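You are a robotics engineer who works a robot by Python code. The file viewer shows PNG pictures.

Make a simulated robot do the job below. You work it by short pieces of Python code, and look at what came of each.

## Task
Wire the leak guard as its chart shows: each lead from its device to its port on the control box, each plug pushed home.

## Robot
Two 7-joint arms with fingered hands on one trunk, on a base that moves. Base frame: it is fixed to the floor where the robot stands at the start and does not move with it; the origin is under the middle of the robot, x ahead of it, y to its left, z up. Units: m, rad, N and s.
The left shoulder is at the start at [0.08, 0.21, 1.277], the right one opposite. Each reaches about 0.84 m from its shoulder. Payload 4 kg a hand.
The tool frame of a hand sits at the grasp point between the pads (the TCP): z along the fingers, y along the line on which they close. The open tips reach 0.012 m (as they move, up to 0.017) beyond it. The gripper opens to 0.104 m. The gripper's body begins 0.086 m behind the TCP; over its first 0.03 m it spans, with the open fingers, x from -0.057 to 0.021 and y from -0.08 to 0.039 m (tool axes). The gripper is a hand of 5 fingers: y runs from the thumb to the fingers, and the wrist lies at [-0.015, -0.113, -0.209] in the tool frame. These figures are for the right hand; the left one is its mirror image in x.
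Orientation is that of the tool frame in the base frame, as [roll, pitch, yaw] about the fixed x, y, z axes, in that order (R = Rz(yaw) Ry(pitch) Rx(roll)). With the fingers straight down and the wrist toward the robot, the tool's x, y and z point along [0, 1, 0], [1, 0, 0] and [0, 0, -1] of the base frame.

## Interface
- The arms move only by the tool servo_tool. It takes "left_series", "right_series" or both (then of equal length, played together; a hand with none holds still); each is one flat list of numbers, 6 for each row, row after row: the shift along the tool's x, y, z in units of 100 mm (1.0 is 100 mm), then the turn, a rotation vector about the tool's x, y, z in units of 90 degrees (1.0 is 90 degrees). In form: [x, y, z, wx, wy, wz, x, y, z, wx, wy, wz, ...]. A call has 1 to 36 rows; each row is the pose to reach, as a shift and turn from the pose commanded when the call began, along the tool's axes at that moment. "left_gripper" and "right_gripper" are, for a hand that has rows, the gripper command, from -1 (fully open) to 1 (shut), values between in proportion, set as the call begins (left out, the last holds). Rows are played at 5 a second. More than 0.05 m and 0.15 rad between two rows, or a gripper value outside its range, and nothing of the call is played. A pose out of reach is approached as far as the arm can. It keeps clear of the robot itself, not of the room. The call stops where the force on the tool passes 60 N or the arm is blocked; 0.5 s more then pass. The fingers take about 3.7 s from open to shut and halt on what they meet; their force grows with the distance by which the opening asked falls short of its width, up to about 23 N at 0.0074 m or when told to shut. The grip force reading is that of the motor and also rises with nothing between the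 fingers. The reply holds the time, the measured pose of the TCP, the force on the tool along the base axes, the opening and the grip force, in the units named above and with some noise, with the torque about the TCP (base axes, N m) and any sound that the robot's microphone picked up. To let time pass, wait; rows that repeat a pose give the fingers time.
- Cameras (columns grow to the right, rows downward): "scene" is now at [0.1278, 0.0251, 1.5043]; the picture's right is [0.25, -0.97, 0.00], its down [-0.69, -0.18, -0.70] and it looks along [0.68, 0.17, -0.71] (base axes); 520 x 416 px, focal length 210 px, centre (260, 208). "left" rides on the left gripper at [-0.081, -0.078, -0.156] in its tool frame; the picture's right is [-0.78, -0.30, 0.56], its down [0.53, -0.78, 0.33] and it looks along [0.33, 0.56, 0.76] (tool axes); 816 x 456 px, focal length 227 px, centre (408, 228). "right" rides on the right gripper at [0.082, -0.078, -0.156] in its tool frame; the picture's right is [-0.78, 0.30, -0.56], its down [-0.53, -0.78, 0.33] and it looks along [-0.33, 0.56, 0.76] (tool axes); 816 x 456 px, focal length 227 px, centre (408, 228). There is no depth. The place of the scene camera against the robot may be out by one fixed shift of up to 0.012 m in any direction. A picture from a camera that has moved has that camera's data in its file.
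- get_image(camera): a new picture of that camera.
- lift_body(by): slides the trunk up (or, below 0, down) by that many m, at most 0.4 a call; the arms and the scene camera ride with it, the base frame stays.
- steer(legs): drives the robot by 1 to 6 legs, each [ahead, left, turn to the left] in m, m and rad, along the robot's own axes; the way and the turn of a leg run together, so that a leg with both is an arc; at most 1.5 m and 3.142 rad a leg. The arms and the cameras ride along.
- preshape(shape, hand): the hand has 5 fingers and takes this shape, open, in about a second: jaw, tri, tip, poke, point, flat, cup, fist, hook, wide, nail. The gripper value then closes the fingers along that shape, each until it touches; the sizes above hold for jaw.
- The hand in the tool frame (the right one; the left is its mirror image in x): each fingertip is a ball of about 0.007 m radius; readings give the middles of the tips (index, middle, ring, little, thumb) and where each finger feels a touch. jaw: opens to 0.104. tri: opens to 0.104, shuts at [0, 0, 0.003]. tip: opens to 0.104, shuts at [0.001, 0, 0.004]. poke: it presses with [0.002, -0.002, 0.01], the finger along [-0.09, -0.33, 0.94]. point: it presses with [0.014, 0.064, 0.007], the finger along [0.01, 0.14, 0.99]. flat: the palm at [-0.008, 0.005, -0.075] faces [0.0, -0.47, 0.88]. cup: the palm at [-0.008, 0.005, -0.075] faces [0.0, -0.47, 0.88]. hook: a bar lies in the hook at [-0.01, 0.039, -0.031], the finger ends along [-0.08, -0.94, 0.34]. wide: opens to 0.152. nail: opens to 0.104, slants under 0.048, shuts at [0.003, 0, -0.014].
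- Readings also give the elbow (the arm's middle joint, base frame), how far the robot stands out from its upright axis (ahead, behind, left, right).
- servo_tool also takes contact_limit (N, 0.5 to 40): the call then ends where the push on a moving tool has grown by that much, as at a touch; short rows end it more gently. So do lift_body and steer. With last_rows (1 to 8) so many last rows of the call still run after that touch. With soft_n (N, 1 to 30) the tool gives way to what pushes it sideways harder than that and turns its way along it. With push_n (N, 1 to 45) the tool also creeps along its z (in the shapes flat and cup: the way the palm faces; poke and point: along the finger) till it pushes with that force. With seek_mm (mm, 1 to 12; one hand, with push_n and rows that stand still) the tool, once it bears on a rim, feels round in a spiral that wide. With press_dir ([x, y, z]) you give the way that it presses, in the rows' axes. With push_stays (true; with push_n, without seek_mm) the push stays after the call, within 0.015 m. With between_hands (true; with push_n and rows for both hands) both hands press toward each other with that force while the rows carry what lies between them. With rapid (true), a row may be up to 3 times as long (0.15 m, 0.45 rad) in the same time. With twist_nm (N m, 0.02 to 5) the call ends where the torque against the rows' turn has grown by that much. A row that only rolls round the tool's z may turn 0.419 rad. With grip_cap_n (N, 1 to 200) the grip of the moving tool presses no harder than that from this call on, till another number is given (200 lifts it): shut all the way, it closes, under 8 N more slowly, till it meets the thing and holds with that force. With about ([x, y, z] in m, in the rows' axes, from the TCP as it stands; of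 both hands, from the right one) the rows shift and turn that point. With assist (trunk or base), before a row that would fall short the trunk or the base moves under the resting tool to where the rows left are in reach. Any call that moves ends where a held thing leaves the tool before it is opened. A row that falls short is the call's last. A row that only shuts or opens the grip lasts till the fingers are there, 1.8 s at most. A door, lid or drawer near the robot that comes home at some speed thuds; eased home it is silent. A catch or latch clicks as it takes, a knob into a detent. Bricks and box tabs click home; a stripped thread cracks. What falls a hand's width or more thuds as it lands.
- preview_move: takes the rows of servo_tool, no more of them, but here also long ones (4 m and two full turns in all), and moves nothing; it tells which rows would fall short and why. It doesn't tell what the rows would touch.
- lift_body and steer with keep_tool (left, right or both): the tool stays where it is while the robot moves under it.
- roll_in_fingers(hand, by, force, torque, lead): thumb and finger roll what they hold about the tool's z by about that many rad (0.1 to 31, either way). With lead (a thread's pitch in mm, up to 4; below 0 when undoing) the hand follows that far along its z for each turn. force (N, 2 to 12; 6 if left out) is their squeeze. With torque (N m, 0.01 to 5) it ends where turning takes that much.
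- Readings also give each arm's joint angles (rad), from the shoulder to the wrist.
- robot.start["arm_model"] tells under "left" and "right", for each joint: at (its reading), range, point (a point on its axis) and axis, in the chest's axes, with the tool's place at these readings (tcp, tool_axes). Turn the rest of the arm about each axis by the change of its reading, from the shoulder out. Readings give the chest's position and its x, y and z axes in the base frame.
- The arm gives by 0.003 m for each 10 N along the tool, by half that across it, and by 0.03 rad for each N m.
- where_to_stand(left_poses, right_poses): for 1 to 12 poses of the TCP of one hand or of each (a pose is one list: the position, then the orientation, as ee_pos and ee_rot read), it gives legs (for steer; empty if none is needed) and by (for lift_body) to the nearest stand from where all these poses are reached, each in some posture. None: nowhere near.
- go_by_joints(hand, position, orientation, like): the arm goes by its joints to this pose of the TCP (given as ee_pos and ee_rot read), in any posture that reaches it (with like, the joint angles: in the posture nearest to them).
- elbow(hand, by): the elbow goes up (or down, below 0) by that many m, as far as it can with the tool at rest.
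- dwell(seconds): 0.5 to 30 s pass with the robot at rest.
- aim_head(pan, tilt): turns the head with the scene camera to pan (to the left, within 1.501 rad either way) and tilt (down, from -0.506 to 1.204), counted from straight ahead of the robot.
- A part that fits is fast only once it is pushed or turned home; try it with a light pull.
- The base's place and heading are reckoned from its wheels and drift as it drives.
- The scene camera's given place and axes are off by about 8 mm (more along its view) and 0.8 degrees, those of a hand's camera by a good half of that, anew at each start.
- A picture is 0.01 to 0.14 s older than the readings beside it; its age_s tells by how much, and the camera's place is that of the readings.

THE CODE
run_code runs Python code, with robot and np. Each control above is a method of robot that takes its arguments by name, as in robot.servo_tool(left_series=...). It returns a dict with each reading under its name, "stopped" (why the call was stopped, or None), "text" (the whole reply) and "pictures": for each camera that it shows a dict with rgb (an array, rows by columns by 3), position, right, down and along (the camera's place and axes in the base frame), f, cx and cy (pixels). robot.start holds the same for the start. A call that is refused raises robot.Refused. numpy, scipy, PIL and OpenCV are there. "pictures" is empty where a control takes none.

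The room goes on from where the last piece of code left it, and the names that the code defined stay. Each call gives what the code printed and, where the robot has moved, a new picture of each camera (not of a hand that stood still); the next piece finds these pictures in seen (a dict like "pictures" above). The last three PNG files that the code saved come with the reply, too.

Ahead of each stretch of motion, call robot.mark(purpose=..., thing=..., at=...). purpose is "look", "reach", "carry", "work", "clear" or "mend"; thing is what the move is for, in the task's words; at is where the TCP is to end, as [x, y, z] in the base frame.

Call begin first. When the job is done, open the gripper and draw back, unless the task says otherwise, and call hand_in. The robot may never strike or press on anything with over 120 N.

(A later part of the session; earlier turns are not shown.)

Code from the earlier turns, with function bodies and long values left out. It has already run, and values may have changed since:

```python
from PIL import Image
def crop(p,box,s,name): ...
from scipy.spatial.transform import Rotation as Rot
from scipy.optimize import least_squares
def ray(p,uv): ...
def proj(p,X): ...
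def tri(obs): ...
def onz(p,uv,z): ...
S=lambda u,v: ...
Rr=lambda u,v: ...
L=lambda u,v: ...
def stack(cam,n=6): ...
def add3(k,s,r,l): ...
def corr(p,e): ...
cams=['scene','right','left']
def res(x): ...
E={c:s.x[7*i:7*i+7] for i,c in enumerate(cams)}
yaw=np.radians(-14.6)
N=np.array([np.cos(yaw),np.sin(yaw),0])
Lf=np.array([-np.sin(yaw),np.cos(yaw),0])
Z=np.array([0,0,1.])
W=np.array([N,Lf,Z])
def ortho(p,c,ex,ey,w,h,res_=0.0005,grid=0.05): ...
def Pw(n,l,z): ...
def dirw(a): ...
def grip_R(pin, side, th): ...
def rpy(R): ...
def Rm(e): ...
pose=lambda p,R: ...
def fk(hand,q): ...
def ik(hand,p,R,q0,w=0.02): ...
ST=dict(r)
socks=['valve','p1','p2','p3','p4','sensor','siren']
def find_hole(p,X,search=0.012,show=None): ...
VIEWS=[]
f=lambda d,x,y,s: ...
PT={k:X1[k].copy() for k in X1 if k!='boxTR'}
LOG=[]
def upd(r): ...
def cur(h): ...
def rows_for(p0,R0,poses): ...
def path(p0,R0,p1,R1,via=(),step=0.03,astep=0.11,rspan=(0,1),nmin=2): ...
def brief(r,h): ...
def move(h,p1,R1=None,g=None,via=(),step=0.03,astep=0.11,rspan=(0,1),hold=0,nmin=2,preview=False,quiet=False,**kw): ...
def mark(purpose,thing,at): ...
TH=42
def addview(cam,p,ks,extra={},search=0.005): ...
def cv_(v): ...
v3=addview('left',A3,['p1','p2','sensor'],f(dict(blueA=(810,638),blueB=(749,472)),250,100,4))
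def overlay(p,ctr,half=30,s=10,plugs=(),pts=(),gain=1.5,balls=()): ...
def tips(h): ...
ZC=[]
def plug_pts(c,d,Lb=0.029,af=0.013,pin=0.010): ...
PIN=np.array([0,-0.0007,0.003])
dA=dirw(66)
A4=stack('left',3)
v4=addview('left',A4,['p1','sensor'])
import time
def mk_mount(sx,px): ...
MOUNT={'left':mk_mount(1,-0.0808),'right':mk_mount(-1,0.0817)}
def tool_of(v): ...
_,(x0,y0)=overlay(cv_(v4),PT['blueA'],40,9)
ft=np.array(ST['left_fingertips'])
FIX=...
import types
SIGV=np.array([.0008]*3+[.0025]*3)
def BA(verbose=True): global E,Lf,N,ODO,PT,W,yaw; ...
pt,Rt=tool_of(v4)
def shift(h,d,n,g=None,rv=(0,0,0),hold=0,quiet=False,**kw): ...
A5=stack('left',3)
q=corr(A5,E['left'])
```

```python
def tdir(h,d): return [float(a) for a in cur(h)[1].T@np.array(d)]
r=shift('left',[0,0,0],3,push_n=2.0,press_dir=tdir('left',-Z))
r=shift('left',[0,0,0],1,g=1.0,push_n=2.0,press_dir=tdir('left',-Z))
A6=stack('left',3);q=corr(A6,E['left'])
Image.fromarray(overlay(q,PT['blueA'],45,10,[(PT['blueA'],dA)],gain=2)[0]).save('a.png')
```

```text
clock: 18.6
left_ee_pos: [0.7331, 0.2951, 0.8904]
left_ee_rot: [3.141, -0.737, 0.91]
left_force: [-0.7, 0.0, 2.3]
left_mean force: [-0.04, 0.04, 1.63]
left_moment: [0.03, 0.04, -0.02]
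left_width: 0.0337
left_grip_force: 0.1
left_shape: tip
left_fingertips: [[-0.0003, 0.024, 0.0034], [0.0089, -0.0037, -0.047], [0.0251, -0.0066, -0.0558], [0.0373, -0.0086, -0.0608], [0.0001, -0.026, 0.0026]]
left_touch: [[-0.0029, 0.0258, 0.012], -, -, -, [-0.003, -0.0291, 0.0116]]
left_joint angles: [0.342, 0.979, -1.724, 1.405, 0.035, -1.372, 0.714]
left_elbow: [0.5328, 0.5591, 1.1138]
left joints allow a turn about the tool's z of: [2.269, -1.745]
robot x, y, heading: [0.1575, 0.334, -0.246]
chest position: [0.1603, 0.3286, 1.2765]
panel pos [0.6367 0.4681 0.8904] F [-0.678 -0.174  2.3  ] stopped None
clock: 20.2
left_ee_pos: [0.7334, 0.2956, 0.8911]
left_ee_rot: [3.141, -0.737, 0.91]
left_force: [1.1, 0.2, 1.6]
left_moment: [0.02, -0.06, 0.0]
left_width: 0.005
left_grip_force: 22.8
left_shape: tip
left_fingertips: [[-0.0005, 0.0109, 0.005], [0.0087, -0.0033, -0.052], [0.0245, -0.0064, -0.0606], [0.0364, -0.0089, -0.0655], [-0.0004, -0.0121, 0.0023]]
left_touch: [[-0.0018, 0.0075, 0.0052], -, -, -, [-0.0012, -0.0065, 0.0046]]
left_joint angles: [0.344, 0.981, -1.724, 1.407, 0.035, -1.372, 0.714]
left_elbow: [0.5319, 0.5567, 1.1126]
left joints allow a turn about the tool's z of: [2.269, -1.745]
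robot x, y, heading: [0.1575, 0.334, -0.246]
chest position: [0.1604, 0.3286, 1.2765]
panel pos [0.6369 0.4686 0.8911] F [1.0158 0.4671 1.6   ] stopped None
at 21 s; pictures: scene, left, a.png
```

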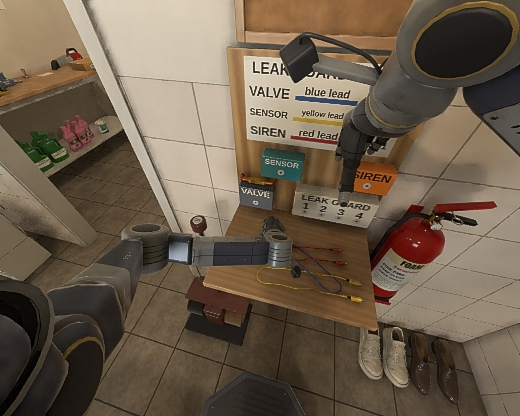

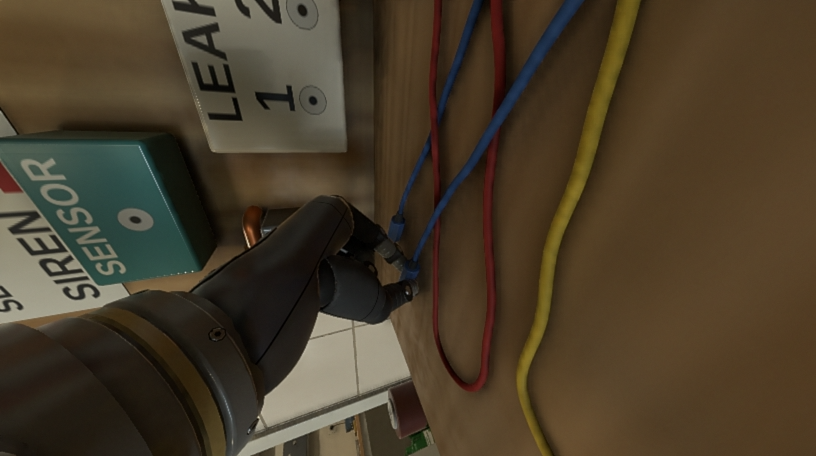

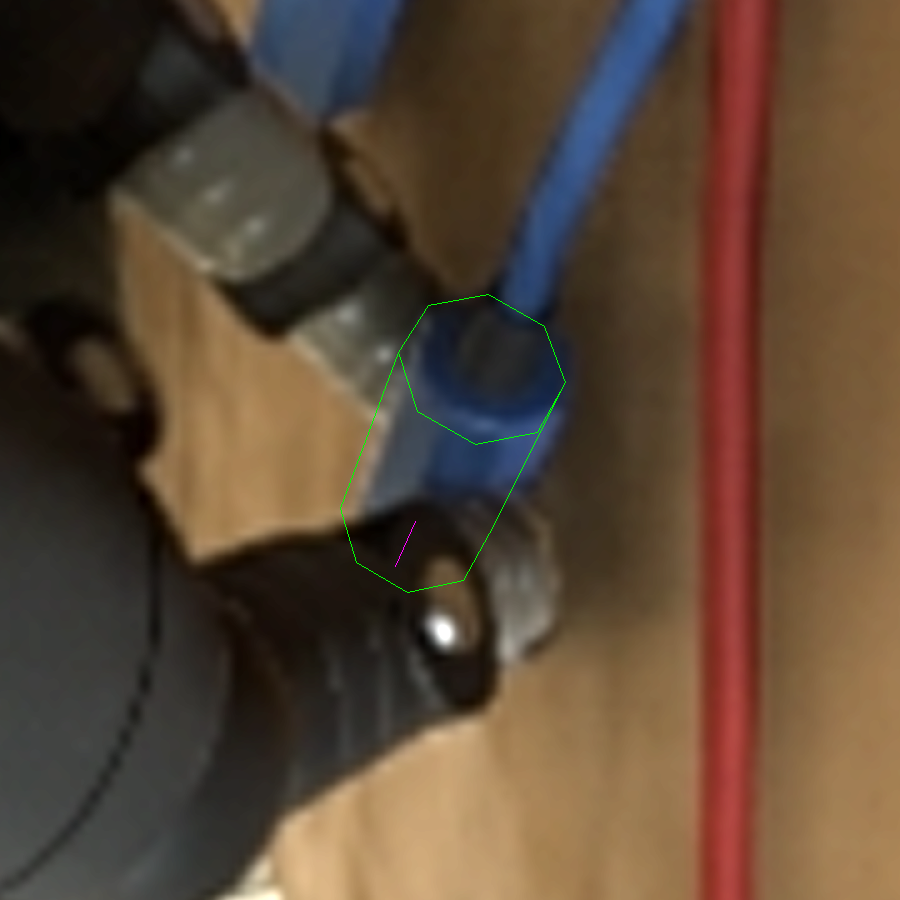

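```python
def pnp(v):
    ks=list(v['obs']);X=np.array([PT[k] for k in ks]);uv=np.array([v['obs'][k] for k in ks])
    def f(e):
        ee=E[v['cam']].copy();ee[:6]+=e
        return np.concatenate([e/SIGV,(proj(corr(v['p'],ee),X)-uv).ravel()/0.2])
    s=least_squares(f,np.zeros(6),x_scale=0.001,loss='soft_l1');v['e']=s.x;print('pnp',s.x,np.round(s.fun[6:]*0.2,2));return v
v6=pnp(addview('left',A6,['p1','p2','sensor']))
pt,Rt=tool_of(v6);print(W@pt)
ct=Rt.T@(PT['blueA']-pt);dt=Rt.T@dA;print(ct,dt)
Ri=grip_R(N,-1,TH);tip_t=ct+dt*0.0245
p1=PT['valve']-N*0.018-Ri@tip_t
p0=cur('left')[0]
via=[p0+Z*0.05,p1-N*0.04]
move('left',p1,Ri,via=via,rspan=(0.12,1),step=0.015,astep=0.10,preview=True)
mark('carry','blue lead, first plug to the valve',PT['valve']-Ri@tip_t+N*0.01)
r=move('left',p1,Ri,via=via,rspan=(0.12,1),step=0.015,astep=0.10)
A7=stack('left',3)
def hcrop(p,h='left',half=40,s=9,gain=2,**kw):
    m=dict(corr(MOUNT[h],E[h]));m['rgb']=p['rgb'];return overlay(m,np.zeros(3),half,s,gain=gain,**kw)
Image.fromarray(np.hstack([hcrop(A6)[0],hcrop(A7)[0]])).save('a.png')
```

```text
pnp [-0.0007  0.0004 -0.0009  0.0014 -0.0004 -0.0015] [-0.03  0.69 -0.02 -0.18  0.03 -0.02]
[0.637  0.4692 0.8912]
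[-0.0011 -0.0005  0.0056] [0.7411 0.0084 0.6714]
18 every row is in reach
left fingertips at the last pose, as now bent (base frame): [[0.804, 0.328, 0.948], [0.774, 0.35, 1.001], [0.783, 0.351, 1.016], [0.787, 0.35, 1.028], [0.809, 0.349, 0.949]]
clock: 25.6
left_ee_pos: [0.8028, 0.3376, 0.951]
left_ee_rot: [3.136, -0.733, -0.254]
left_force: [0.1, -0.3, -0.5]
left_moment: [0.03, -0.01, 0.0]
left_width: 0.007
left_grip_force: 9.9
left_shape: tip
left_fingertips: [[-0.0013, 0.0096, 0.005], [0.0082, -0.0019, -0.0585], [0.0246, -0.0035, -0.0655], [0.0367, -0.0053, -0.0713], [-0.0012, -0.0123, 0.0035]]
left_touch: [[-0.0008, 0.0065, 0.0036], -, -, -, [-0.0026, -0.0069, 0.004]]
left_joint angles: [0.632, 1.684, -2.388, 1.316, 0.625, 0.314, 0.127]
left_elbow: [0.5567, 0.6398, 1.3253]
left joints allow a turn about the tool's z of: [4.014, -1.571]
robot x, y, heading: [0.1575, 0.334, -0.246]
chest position: [0.1609, 0.3292, 1.2761]
panel pos [0.6937 0.5265 0.951 ] F [ 0.1714 -0.2657 -0.5   ] stopped None
at 26 s; pictures: scene, left, h.png, a.png
```

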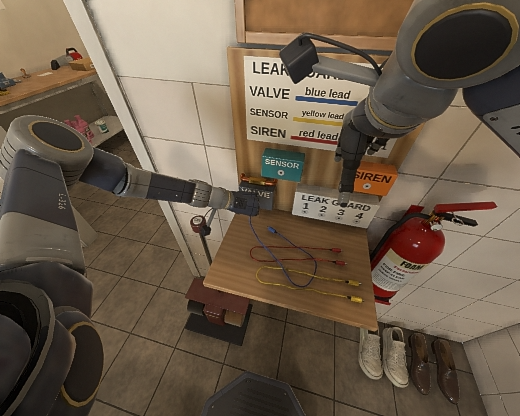

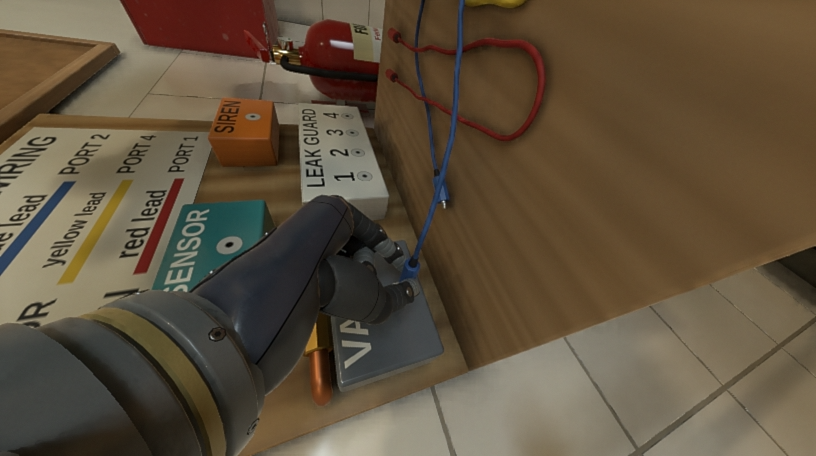

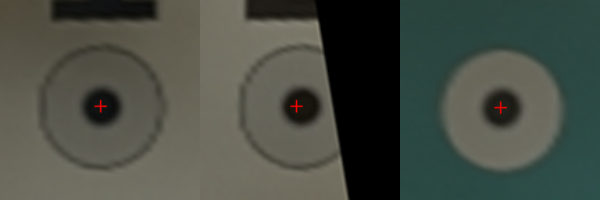

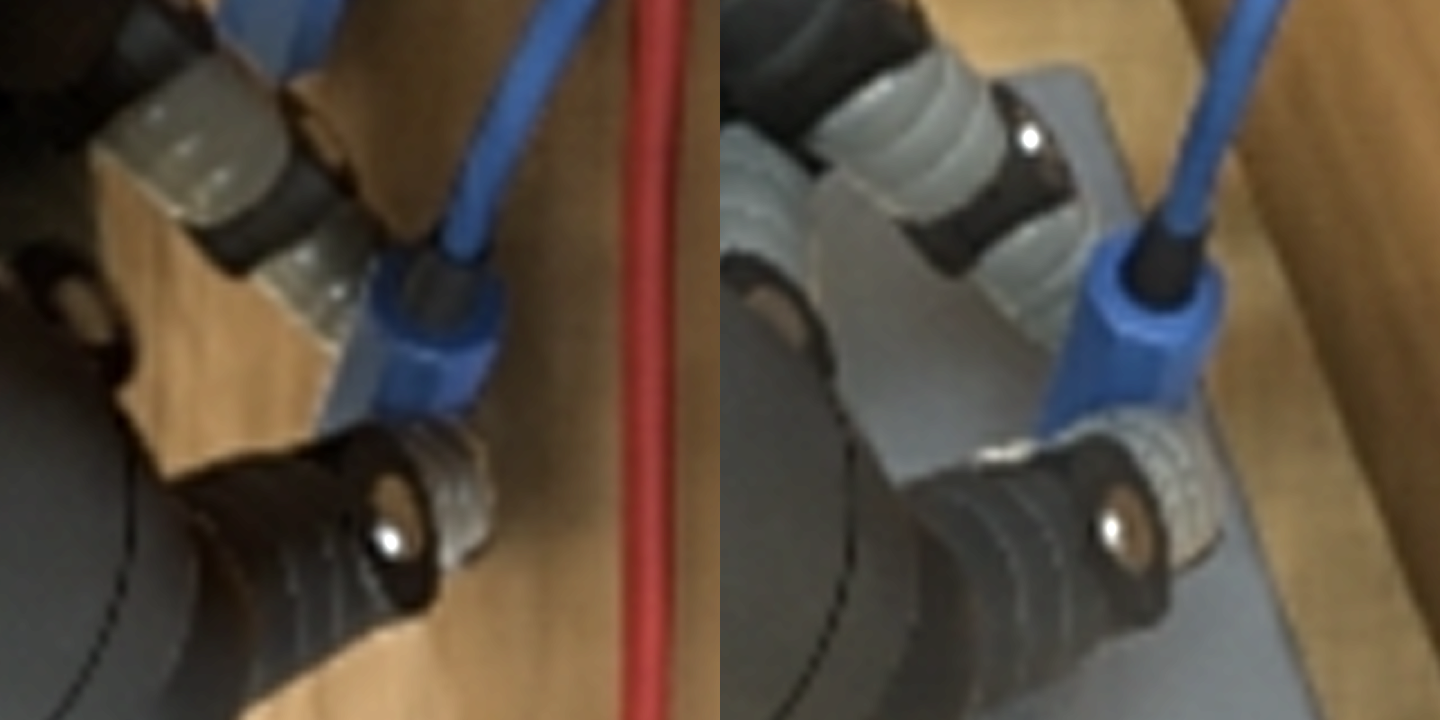

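```python
v6['obs'].pop('p2')
v7=addview('left',A7,['p1','p2','p3','p4','sensor','siren'],search=0.008)
R7=stack('right',4);S7=stack('scene',4)
vr7=addview('right',R7,['p1','p2','p3','p4','sensor'],search=0.005)
vs7=addview('scene',S7,['p1','p2','p3','p4','sensor','siren'],search=0.005)
BA()
pt,Rt=tool_of(v7);print(v7['e'],W@pt,W@(pt+Rt@tip_t-PT['valve']),W@Rt@dt)
pl=[(pt+Rt@ct,Rt@dt)]
ims=[overlay(cv_(vr7),pt,25,14,pl,pts=[PT['valve']],gain=2)[0],overlay(cv_(vs7),pt,25,14,pl,pts=[PT['valve']])[0],hcrop(A6,half=25,s=14,gain=2.5)[0],hcrop(A7,half=25,s=14)[0]]
Image.fromarray(np.vstack([np.hstack(ims[:2]),np.hstack(ims[2:])])).save('a.png')
```

```text
cost 42.64518420657439 454 yaw -14.427129913132818
scene [ 0.0108  0.0104 -0.0066 -0.001   0.0078 -0.0013 -0.0003] [0.0021 0.002  0.0027 0.0028 0.003  0.0028 0.0019]
right [-0.0007  0.0002 -0.0047  0.004   0.001  -0.0009 -0.0012] [0.0016 0.0014 0.0018 0.0024 0.0023 0.0028 0.0022]
left [ 0.0045 -0.0046 -0.009   0.0017  0.0003  0.0035 -0.0002] [0.0006 0.0008 0.0013 0.0027 0.0016 0.0021 0.0015]
sensor [0.7387 0.442  1.1019] [0.0008 0.0008 0.001 ]
valve [0.7389 0.5269 0.9471] [0.0009 0.0007 0.001 ]
siren [0.7389 0.1819 1.1019] [0.0013 0.0013 0.001 ]
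p1 [0.7388 0.3421 0.9473] [0.0009 0.0009 0.0009]
p2 [0.7388 0.2821 0.9473] [0.001  0.001  0.0009]
p3 [0.7388 0.2219 0.9471] [0.0012 0.0012 0.0009]
p4 [0.7387 0.1619 0.9473] [0.0013 0.0013 0.001 ]
blueA [0.6363 0.4707 0.8867] [0.0012 0.0008 0.001 ]
blueB [0.6752 0.4463 0.8867] [0.0013 0.0008 0.0012]
redA [0.6436 0.2142 0.8874] [0.0014 0.0014 0.0015]
redB [0.5948 0.2021 0.8875] [0.0015 0.0014 0.0015]
yelA [0.54   0.1603 0.8872] [0.0015 0.0015 0.0015]
yelB [0.4878 0.1584 0.8874] [0.0015 0.0015 0.0015]
[('s', 1.0), ('r', 0.8), ('l', 0.6), ('s', 0.2), ('r', 0.1), ('l', 0.1), ('s', 0.6), ('r', 0.4), ('l', 0.5), ('l', 0.4), ('l', 0.2), ('l', 0.0), ('l', 0.1), ('r', 0.1), ('s', 0.2)] [[1.3, 0.5], [-0.5, 0.0], [0.4, -0.3], [-0.4, 0.1]]
[ 0.0004  0.     -0.0005  0.0002 -0.0001  0.0006] [0.6956 0.5281 0.951 ] [-0.0159  0.0014 -0.001 ] [ 0.9999 -0.0137 -0.0036]
at 26 s; pictures: h.png, a.png
```

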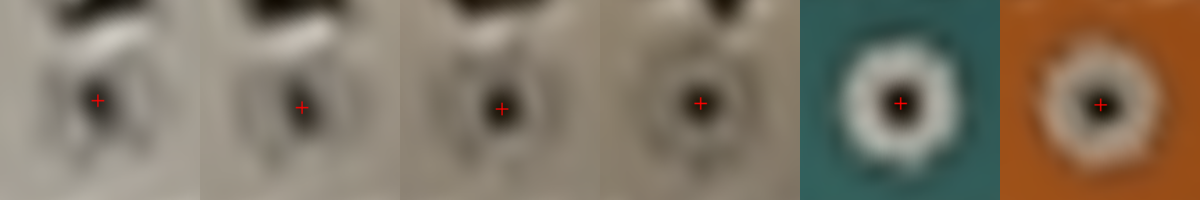

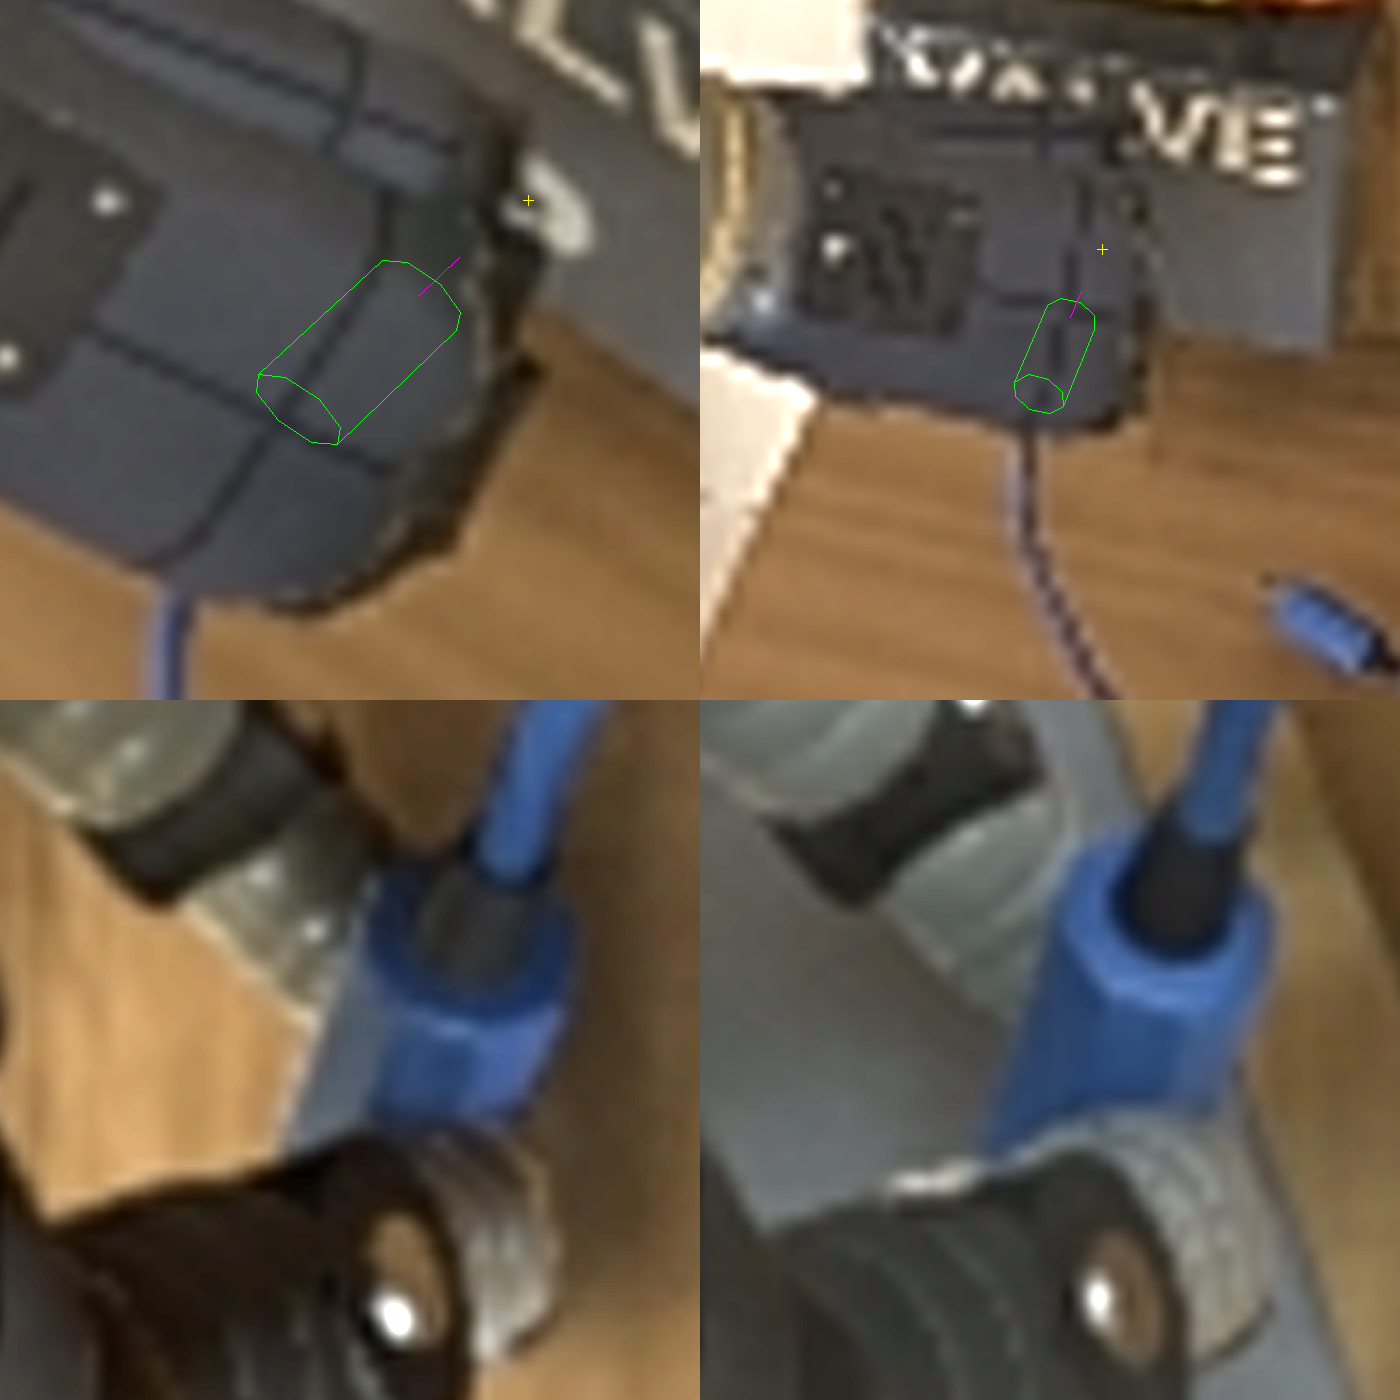

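```python
def mcam(h):return corr(MOUNT[h],E[h])
def t_axes(h,th=None):
    R=grip_R(np.array([1.,0,0]),-1 if h=='left' else 1,TH if th is None else th);return R.T   # columns: along, left, up in tool axes
def fit_in_hand(h,rear,boot,ft,along0,sa=0.001,Lboot=0.009):
    T=t_axes(h);m=mcam(h);ft=np.array(ft);mid=T.T@((ft[0]+ft[4])/2+[0,0.0004,0])
    def get(x):
        d=np.array([np.cos(x[3])*np.cos(x[4]),np.sin(x[3])*np.cos(x[4]),np.sin(x[4])]);return x[:3],d
    def f(x):
        c,d=get(x);k=c+d*(mid[0]-c[0])/d[0]
        return np.concatenate([(proj(m,T@(c-d*0.0145))-rear)/0.3,(proj(m,T@(c-d*(0.0145+Lboot)))-boot)/0.3,[(k[1]-mid[1])/0.0005,(c[0]-along0)/sa,x[3]/0.15,x[4]/0.15]])
    s=least_squares(f,[along0,0,-0.004,0,0],x_scale=[.001]*3+[.05]*2);c,d=get(s.x)
    print('centre',c,'yaw,pitch',np.degrees(s.x[3:]),'tip',c+d*0.0245,'res',np.round(s.fun,1));return T@c,T@d
o=np.array(hcrop(A7,half=25,s=14)[1])
p6,R6=tool_of(v6);c6=t_axes('left').T@R6.T@(PT['blueA']-p6);print(c6,t_axes('left').T@R6.T@dA)
fit_in_hand('left',o+np.array([472,238])/14,o+np.array([512,152])/14,LOG[-2]['left_fingertips'],c6[0])
fit_in_hand('left',o+np.array([468,215])/14,o+np.array([513,115])/14,LOG[-1]['left_fingertips'],c6[0])
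q=cv_(v4)
a=overlay(q,PT['blueA'],20,18,gain=2.5,pts=[PT['blueA']-dA*s for s in(-0.0145,0.0145,0.0235)])[0]
b=overlay(cv_(VIEWS[5]),PT['blueA'],20,18,gain=2.5,pts=[PT['blueA']-dA*s for s in(-0.0245,-0.0145,0.0145,0.0235)])[0]
Image.fromarray(np.hstack([a,b])).save('a.png')
```

```text
[ 0.0003  0.0014 -0.0046] [ 0.9999 -0.0091 -0.0046]
centre [ 0.001   0.0006 -0.0044] yaw,pitch [-0.5893  2.4433] tip [ 0.0255  0.0004 -0.0034] res [-0.2 -1.2  0.1  0.7  0.8  0.7 -0.1  0.3]
centre [ 0.0006  0.001  -0.0036] yaw,pitch [6.0922 6.409 ] tip [ 0.0248  0.0036 -0.0009] res [ 0.  -0.7 -0.1  0.6  0.3  0.3  0.7  0.7]
at 26 s; pictures: a.png
```

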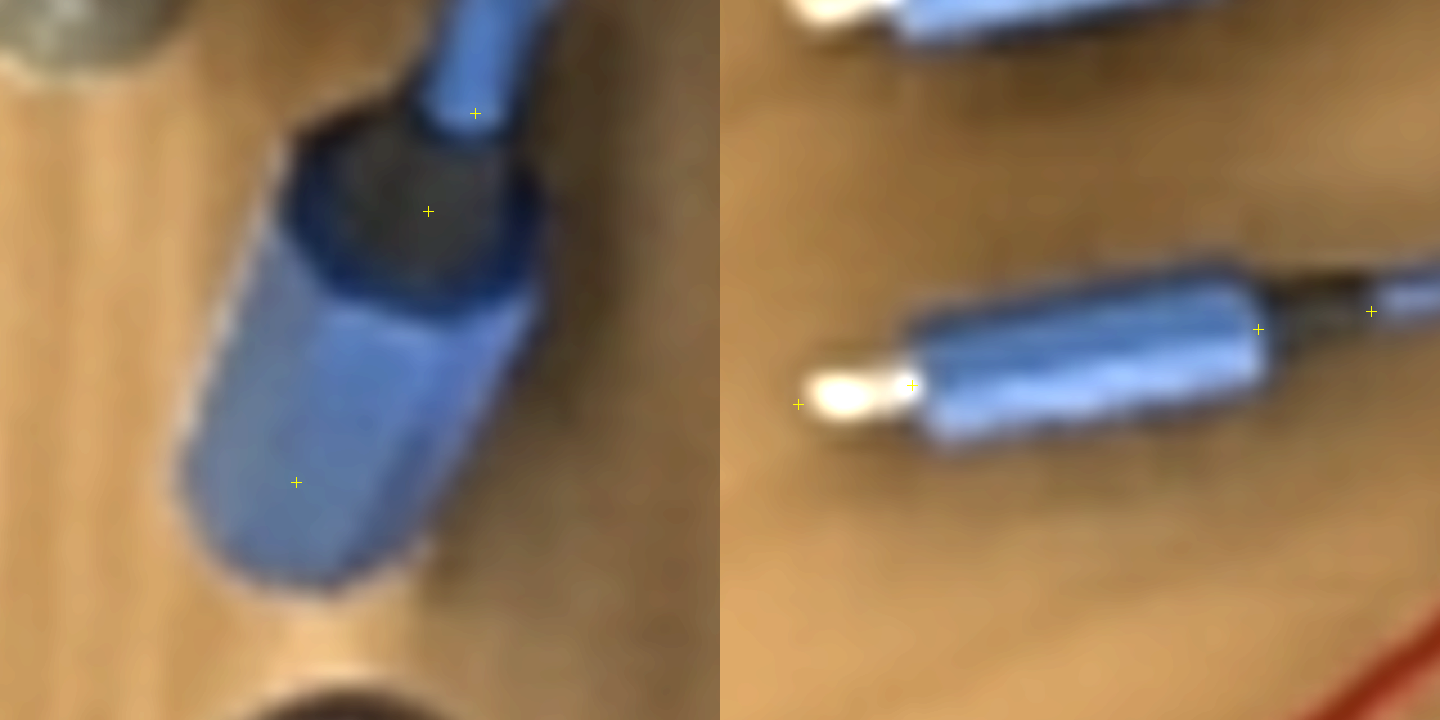

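```python
T=t_axes('left');tip_t=T@np.array([0.0248,0.0026,-0.0029])
def dvec(yw,pt_): yw,pt_=np.radians([yw,pt_]);return np.array([np.cos(yw)*np.cos(pt_),np.sin(yw)*np.cos(pt_),np.sin(pt_)])
dt=T@dvec(4.5,1.5)
def align(h,v,tip_t,dt,sock,gap):
    pt,Rt=tool_of(v);d=Rt@dt;ax=np.cross(d,N);rv=ax/max(np.linalg.norm(ax),1e-9)*np.arccos(np.clip(d@N,-1,1))
    R1=Rot.from_rotvec(rv).as_matrix()@Rt
    return PT[sock]-N*gap-R1@tip_t-pt,rv
d,rv=align('left',v7,tip_t,dt,'valve',0.005);print(W@d,np.degrees(W@rv))
r=shift('left',d,4,rv=rv,hold=1,quiet=True)
A8=stack('left',3);v8=pnp(addview('left',A8,['p1','p2','p3','p4','sensor','siren']))
d,rv=align('left',v8,tip_t,dt,'valve',0.0);print(W@d,np.degrees(W@rv),W@cur('left')[0],W@tool_of(v8)[0])
pt,Rt=tool_of(v8);print('tip-sock',W@(pt+Rt@tip_t-PT['valve']))
Image.fromarray(np.hstack([hcrop(A7,half=25,s=14)[0],hcrop(A8,half=25,s=14,pts=[tip_t,Rt.T@(PT['valve']-pt)])[0]])).save('a.png')
brief(r,'left')
```

```text
[ 0.0134 -0.0019 -0.0004] [ 0.      1.4428 -4.2048]
pnp [-0.0001 -0.0007  0.0002 -0.0004  0.0005 -0.0003] [ 0.04 -0.05 -0.03 -0.05 -0.    0.02 -0.04  0.04 -0.02 -0.04  0.04  0.06]
[0.0051 0.0002 0.0001] [0.     0.0364 0.0225] [0.709  0.5256 0.9514] [0.7089 0.5261 0.9505]
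tip-sock [-0.0051 -0.0002 -0.0001]
clock: 27.2
left_ee_pos: [0.8176, 0.3324, 0.9514]
left_ee_rot: [3.133, -0.708, -0.327]
left_force: [1.0, -0.4, 0.0]
left_moment: [0.01, -0.02, 0.01]
left_width: 0.007
left_grip_force: 10.3
left_shape: tip
left_fingertips: [[-0.0013, 0.0096, 0.005], [0.0082, -0.0019, -0.0585], [0.0246, -0.0035, -0.0655], [0.0367, -0.0053, -0.0713], [-0.0012, -0.0123, 0.0035]]
left_touch: [[-0.0016, 0.0056, 0.0038], -, -, -, [-0.0026, -0.0072, 0.0038]]
left_joint angles: [0.574, 1.676, -2.419, 1.187, 0.473, 0.456, 0.293]
left_elbow: [0.5614, 0.6254, 1.3244]
left joints allow a turn about the tool's z of: [4.014, -5.585]
robot x, y, heading: [0.1575, 0.334, -0.246]
chest position: [0.1609, 0.329, 1.2764]
panel pos [0.709  0.5256 0.9514] F [ 1.0681 -0.1382  0.    ] stopped None
at 27 s; pictures: scene, left, h.png, a.png
```

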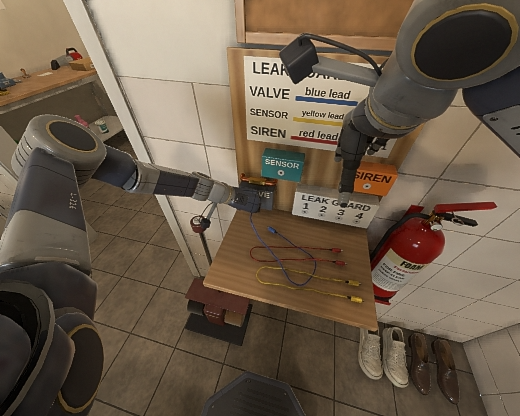

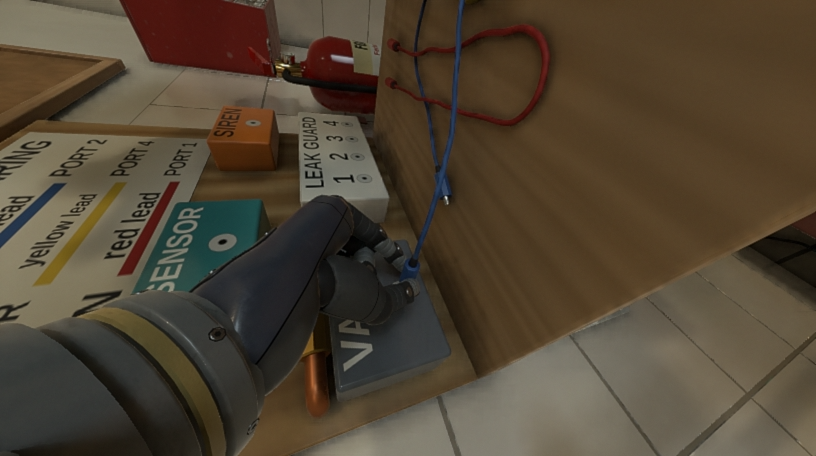

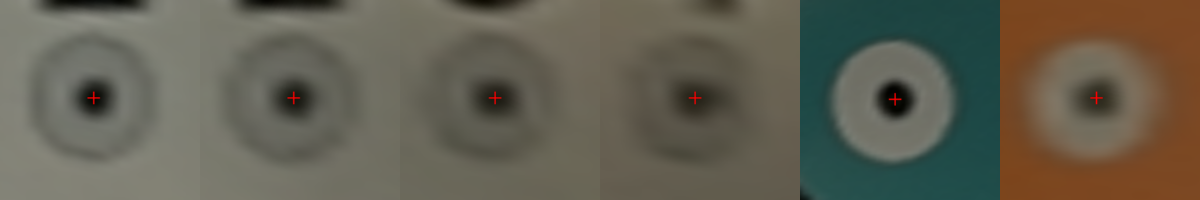

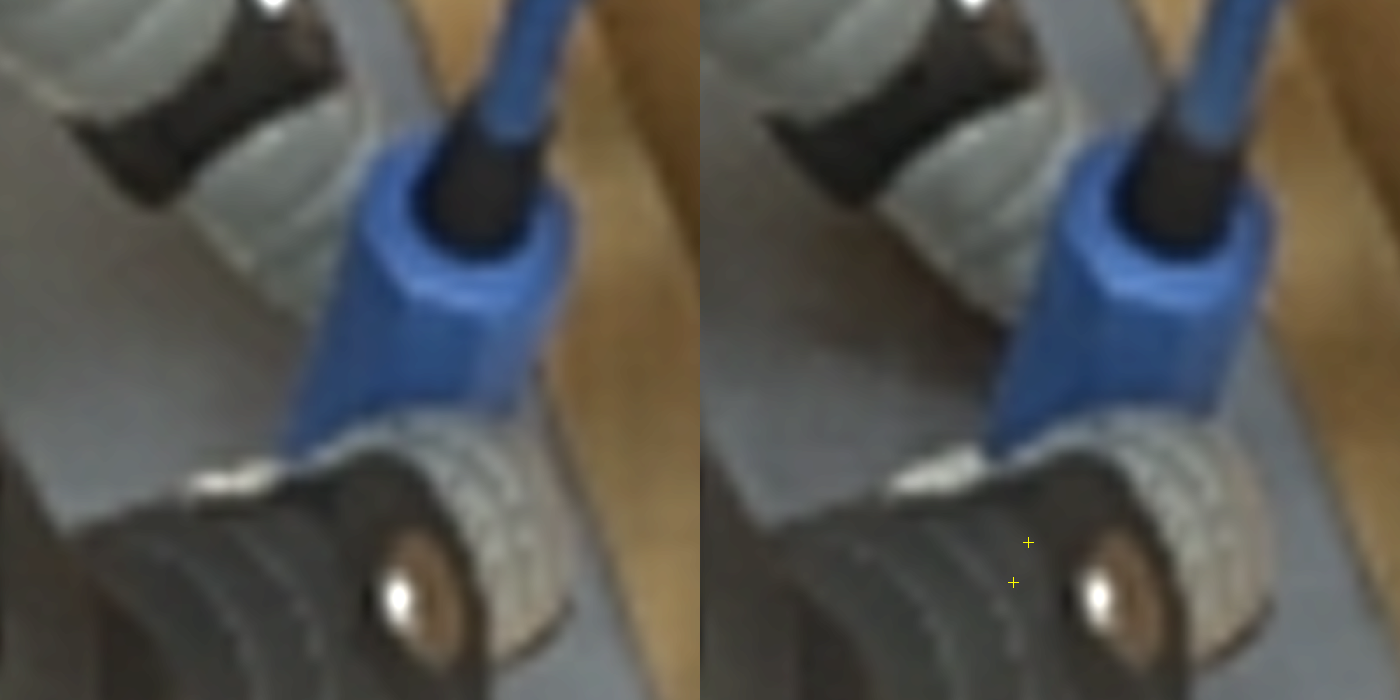

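```python
mark('work','blue lead, plug into the valve',cur('left')[0]+N*0.015)
r=shift('left',Pw(0.016,0.0002,0.0001),11,contact_limit=2.5)
def look(h,sock,ks,prev=None):
    A=stack(h,3);v=pnp(addview(h,A,ks));pt,Rt=tool_of(v)
    print('tip-sock',W@(pt+Rt@tip_t-PT[sock]),'tool',W@pt)
    ims=[hcrop(A,h,half=25,s=14,pts=[tip_t,Rt.T@(PT[sock]-pt)])[0]]
    if prev is not None:ims=[hcrop(prev['p'],h,half=25,s=14)[0]]+ims
    Image.fromarray(np.hstack(ims)).save('a.png');return v
KV=['p1','p2','p3','p4','sensor','siren']
v9=look('left','valve',KV,v8)
```

```text
clock: 29.8
left_ee_pos: [0.8263, 0.3302, 0.9507]
left_ee_rot: [3.133, -0.708, -0.325]
left_force: [-1.2, 1.4, -1.1]
left_moment: [-0.01, -0.01, 0.06]
left_width: 0.0055
left_grip_force: 16.9
left_shape: tip
left_fingertips: [[-0.0007, 0.0091, 0.0041], [0.0082, -0.0019, -0.0585], [0.0246, -0.0035, -0.0655], [0.0367, -0.0053, -0.0713], [0.0005, -0.0127, 0.0033]]
left_touch: [[-0.0009, 0.0061, 0.0052], -, -, -, [-0.0004, -0.0075, 0.0037]]
left_joint angles: [0.595, 1.628, -2.328, 1.138, 0.251, 0.457, 0.45]
left_elbow: [0.5606, 0.6301, 1.3069]
left joints allow a turn about the tool's z of: [4.014, -5.411]
robot x, y, heading: [0.1575, 0.3341, -0.246]
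chest position: [0.1607, 0.33, 1.2762]
stopped in row 9 (left hand): the force on the tool changed by as much as was asked; the commanded pose now lies on the row's line, as far along as the tool got
panel pos [0.718  0.5257 0.9507] F [-1.511   1.0569 -1.1   ] stopped stopped in row 9 (left hand): the force on the tool changed by as much as was asked; the commanded pose now lies on the row's line, as far along as the tool got
pnp [ 0.0003  0.0003 -0.0004 -0.0006 -0.0006 -0.0001] [ 0.11  0.01  0.01  0.02  0.01 -0.01 -0.03  0.05 -0.01  0.01 -0.06 -0.04]
tip-sock [ 0.0042  0.0002 -0.0002] tool [0.7183 0.5264 0.9504]
at 30 s; pictures: scene, left, h.png, a.png
```

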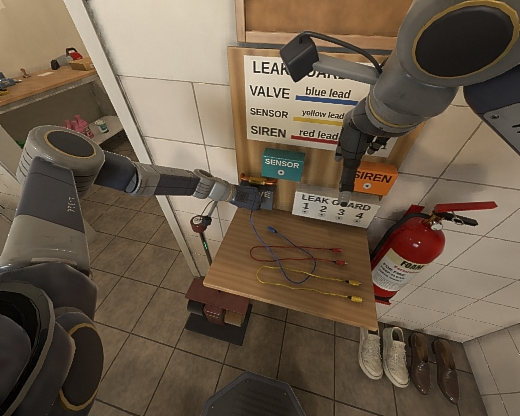

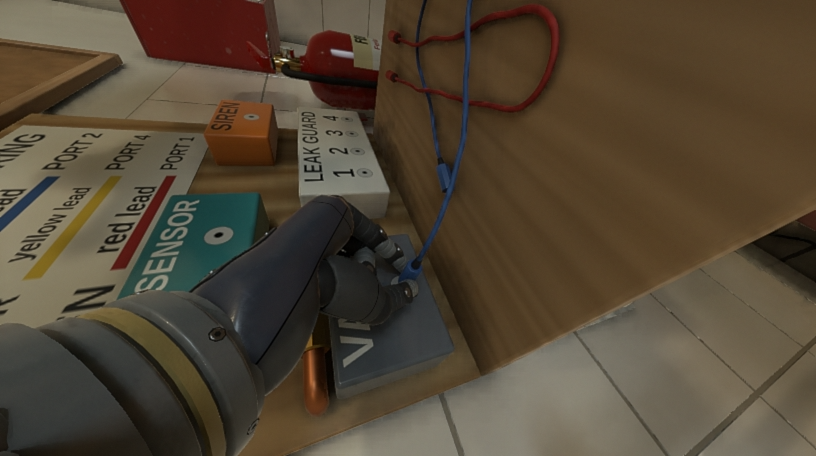

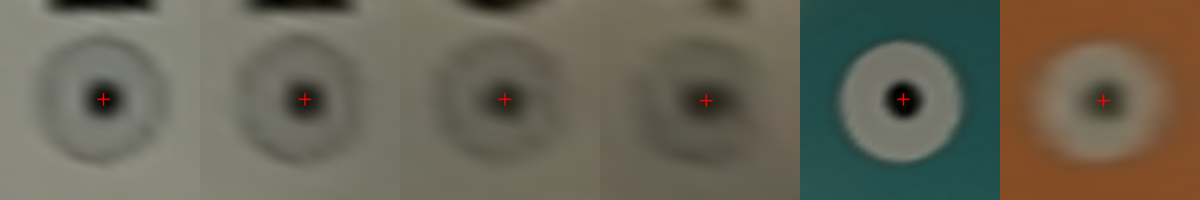

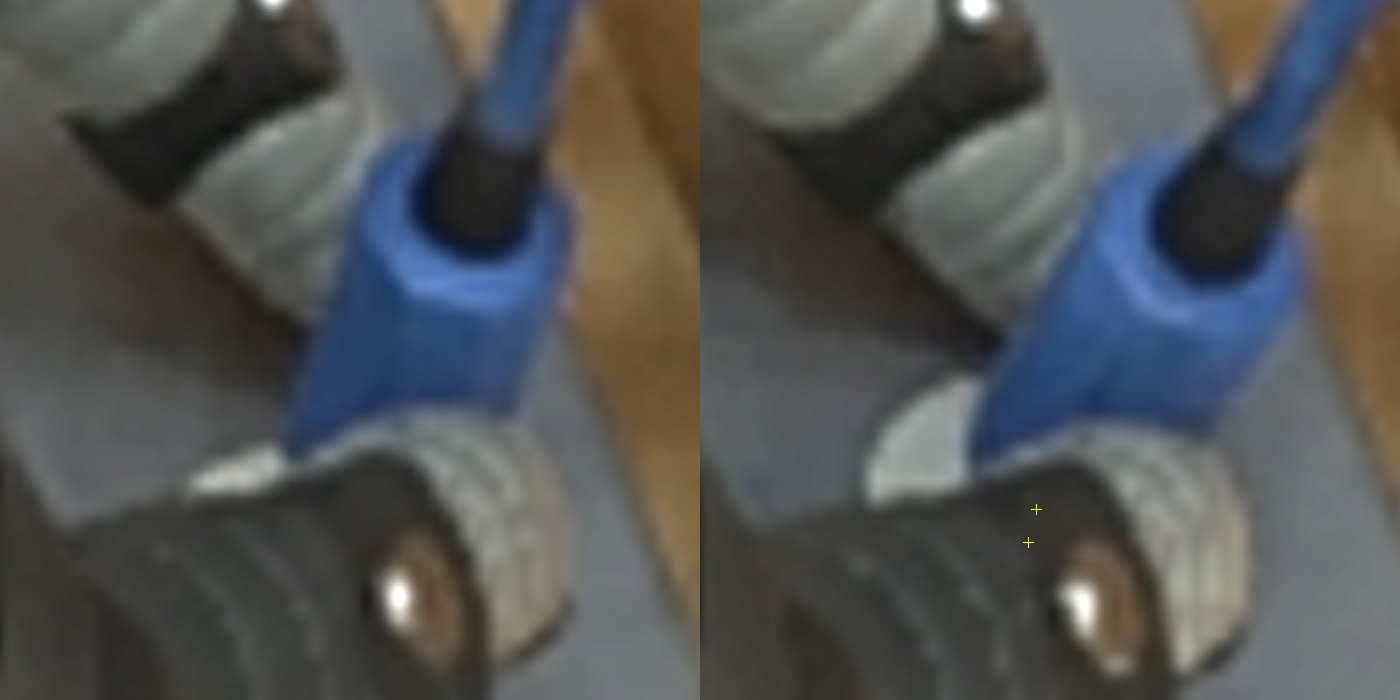

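```python
pt,Rt=tool_of(v9)
for al in (0.0005,-0.001,-0.003):
    c_,d_=fit_in_hand('left',o+np.array([510,235])/14,o+np.array([568,138])/14,LOG[-1]['left_fingertips'],al,sa=0.0005)
    print('   tip-sock',W@(pt+Rt@(c_+d_*0.0235)-PT['valve']),'dir',W@Rt@d_)
def ring(k,r=0.011): return [PT[k]+r*(np.cos(a)*Lf+np.sin(a)*Z) for a in np.arange(16)*np.pi/8]
c_,d_=fit_in_hand('left',o+np.array([510,235])/14,o+np.array([568,138])/14,LOG[-1]['left_fingertips'],-0.001,sa=0.001)
a=overlay(cv_(v9),pt,30,12,[(pt+Rt@c_,Rt@d_)],pts=ring('valve')+[PT['valve']],gain=2)[0]
b=overlay(cv_(v9),pt,30,12,[(PT['valve']-N*0.0195,N)],gain=2)[0]
Image.fromarray(np.hstack([a,b])).save('a.png')
```

```text
centre [ 0.0007  0.0017 -0.0049] yaw,pitch [2.7222 9.9267] tip [ 0.0248  0.0029 -0.0007] res [ 0.  -1.4 -0.1  0.9  0.8  0.4  0.3  1.2]
   tip-sock [0.0033 0.0005 0.0019] dir [ 0.9888 -0.0293  0.1461]
centre [-0.0008  0.0019 -0.0045] yaw,pitch [0.9711 9.3254] tip [ 0.0234  0.0023 -0.0005] res [-0.1 -1.8 -0.1  1.2  1.1  0.5  0.1  1.1]
   tip-sock [0.0019 0.0001 0.0021] dir [ 0.9889 -0.0595  0.1359]
centre [-0.0027  0.0022 -0.0038] yaw,pitch [-1.126   8.5856] tip [ 0.0215  0.0017 -0.0002] res [-0.2 -2.4  0.   1.6  1.4  0.6 -0.1  1. ]
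   tip-sock [-0.     -0.0003  0.0025] dir [ 0.9877 -0.0958  0.1234]
centre [-0.0002  0.0018 -0.0047] yaw,pitch [1.6892 9.5738] tip [ 0.024   0.0025 -0.0006] res [-0.  -1.6 -0.1  1.1  0.9  0.8  0.2  1.1]
at 30 s; pictures: a.png
```

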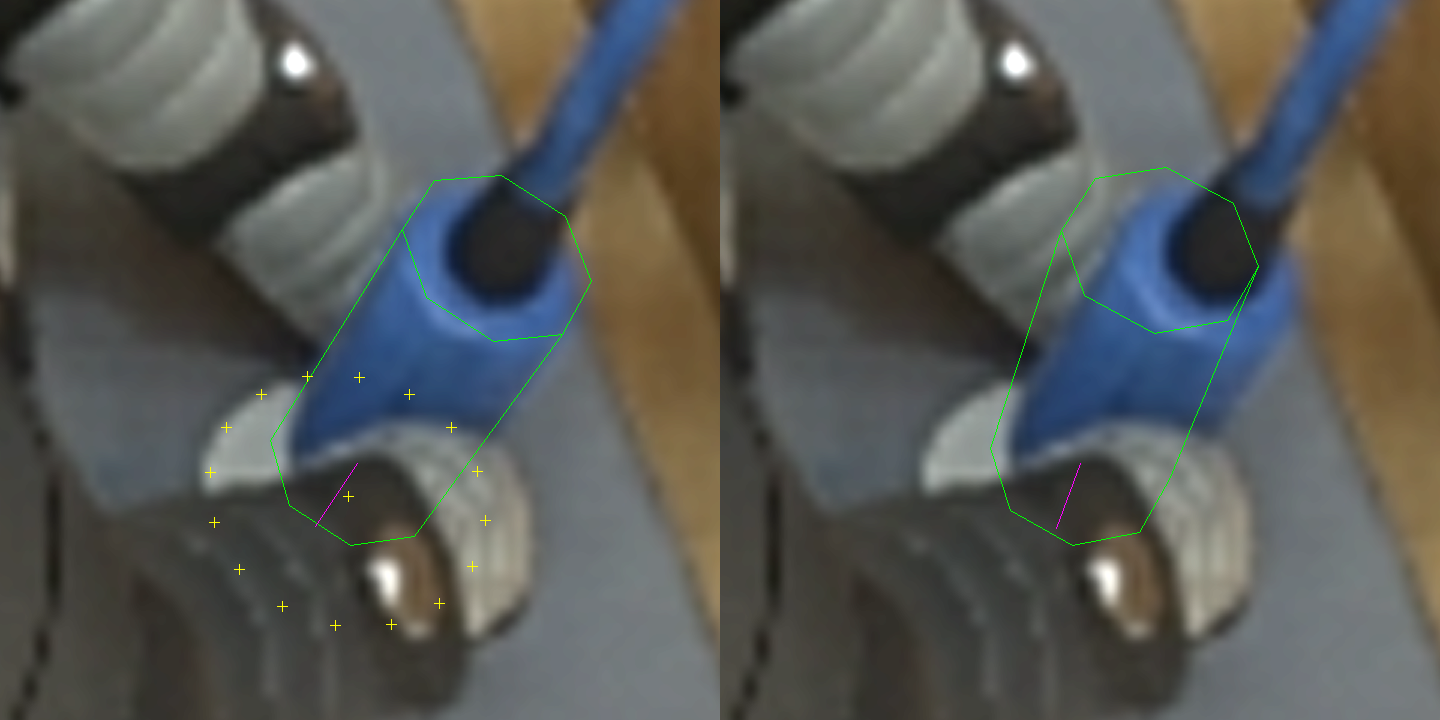

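```python
r=shift('left',Pw(0,-0.0007,0.0030),4,rv=Lf*np.radians(2.0),hold=1,push_n=3.0,press_dir=tdir('left',N))
v10=look('left','valve',KV,v9)
pt,Rt=tool_of(v10)
Image.fromarray(overlay(cv_(v10),pt,30,12,[(PT['valve']-N*0.0145,N)],pts=ring('valve'),gain=2)[0]).save('b.png')
```

```text
clock: 31.3
left_ee_pos: [0.8284, 0.3309, 0.9537]
left_ee_rot: [3.129, -0.677, -0.321]
left_force: [-2.1, 1.6, 0.0]
left_moment: [0.01, -0.03, 0.02]
left_width: 0.0052
left_grip_force: 17.3
left_shape: tip
left_fingertips: [[-0.004, 0.0104, 0.0048], [0.0082, -0.0019, -0.0585], [0.0256, -0.0041, -0.0665], [0.0367, -0.0053, -0.0713], [-0.0013, -0.0121, 0.0034]]
left_touch: [[-0.0049, 0.0062, 0.0058], -, -, -, [-0.0024, -0.0078, 0.0033]]
left_joint angles: [0.571, 1.651, -2.356, 1.117, 0.257, 0.489, 0.501]
left_elbow: [0.5643, 0.6213, 1.3149]
left joints allow a turn about the tool's z of: [4.014, -5.061]
robot x, y, heading: [0.1575, 0.334, -0.246]
chest position: [0.1613, 0.33, 1.277]
panel pos [0.7198 0.5269 0.9537] F [-2.4324  1.0263  0.    ] stopped None
pnp [ 0.0001 -0.0002  0.0003 -0.0004 -0.0005 -0.0009] [ 0.07 -0.01 -0.02 -0.03  0.03  0.04 -0.09  0.03  0.02 -0.03 -0.02  0.02]
tip-sock [ 0.0055 -0.0005  0.0022] tool [0.7196 0.5257 0.9536]
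at 32 s; pictures: scene, left, h.png, a.png, b.png
```

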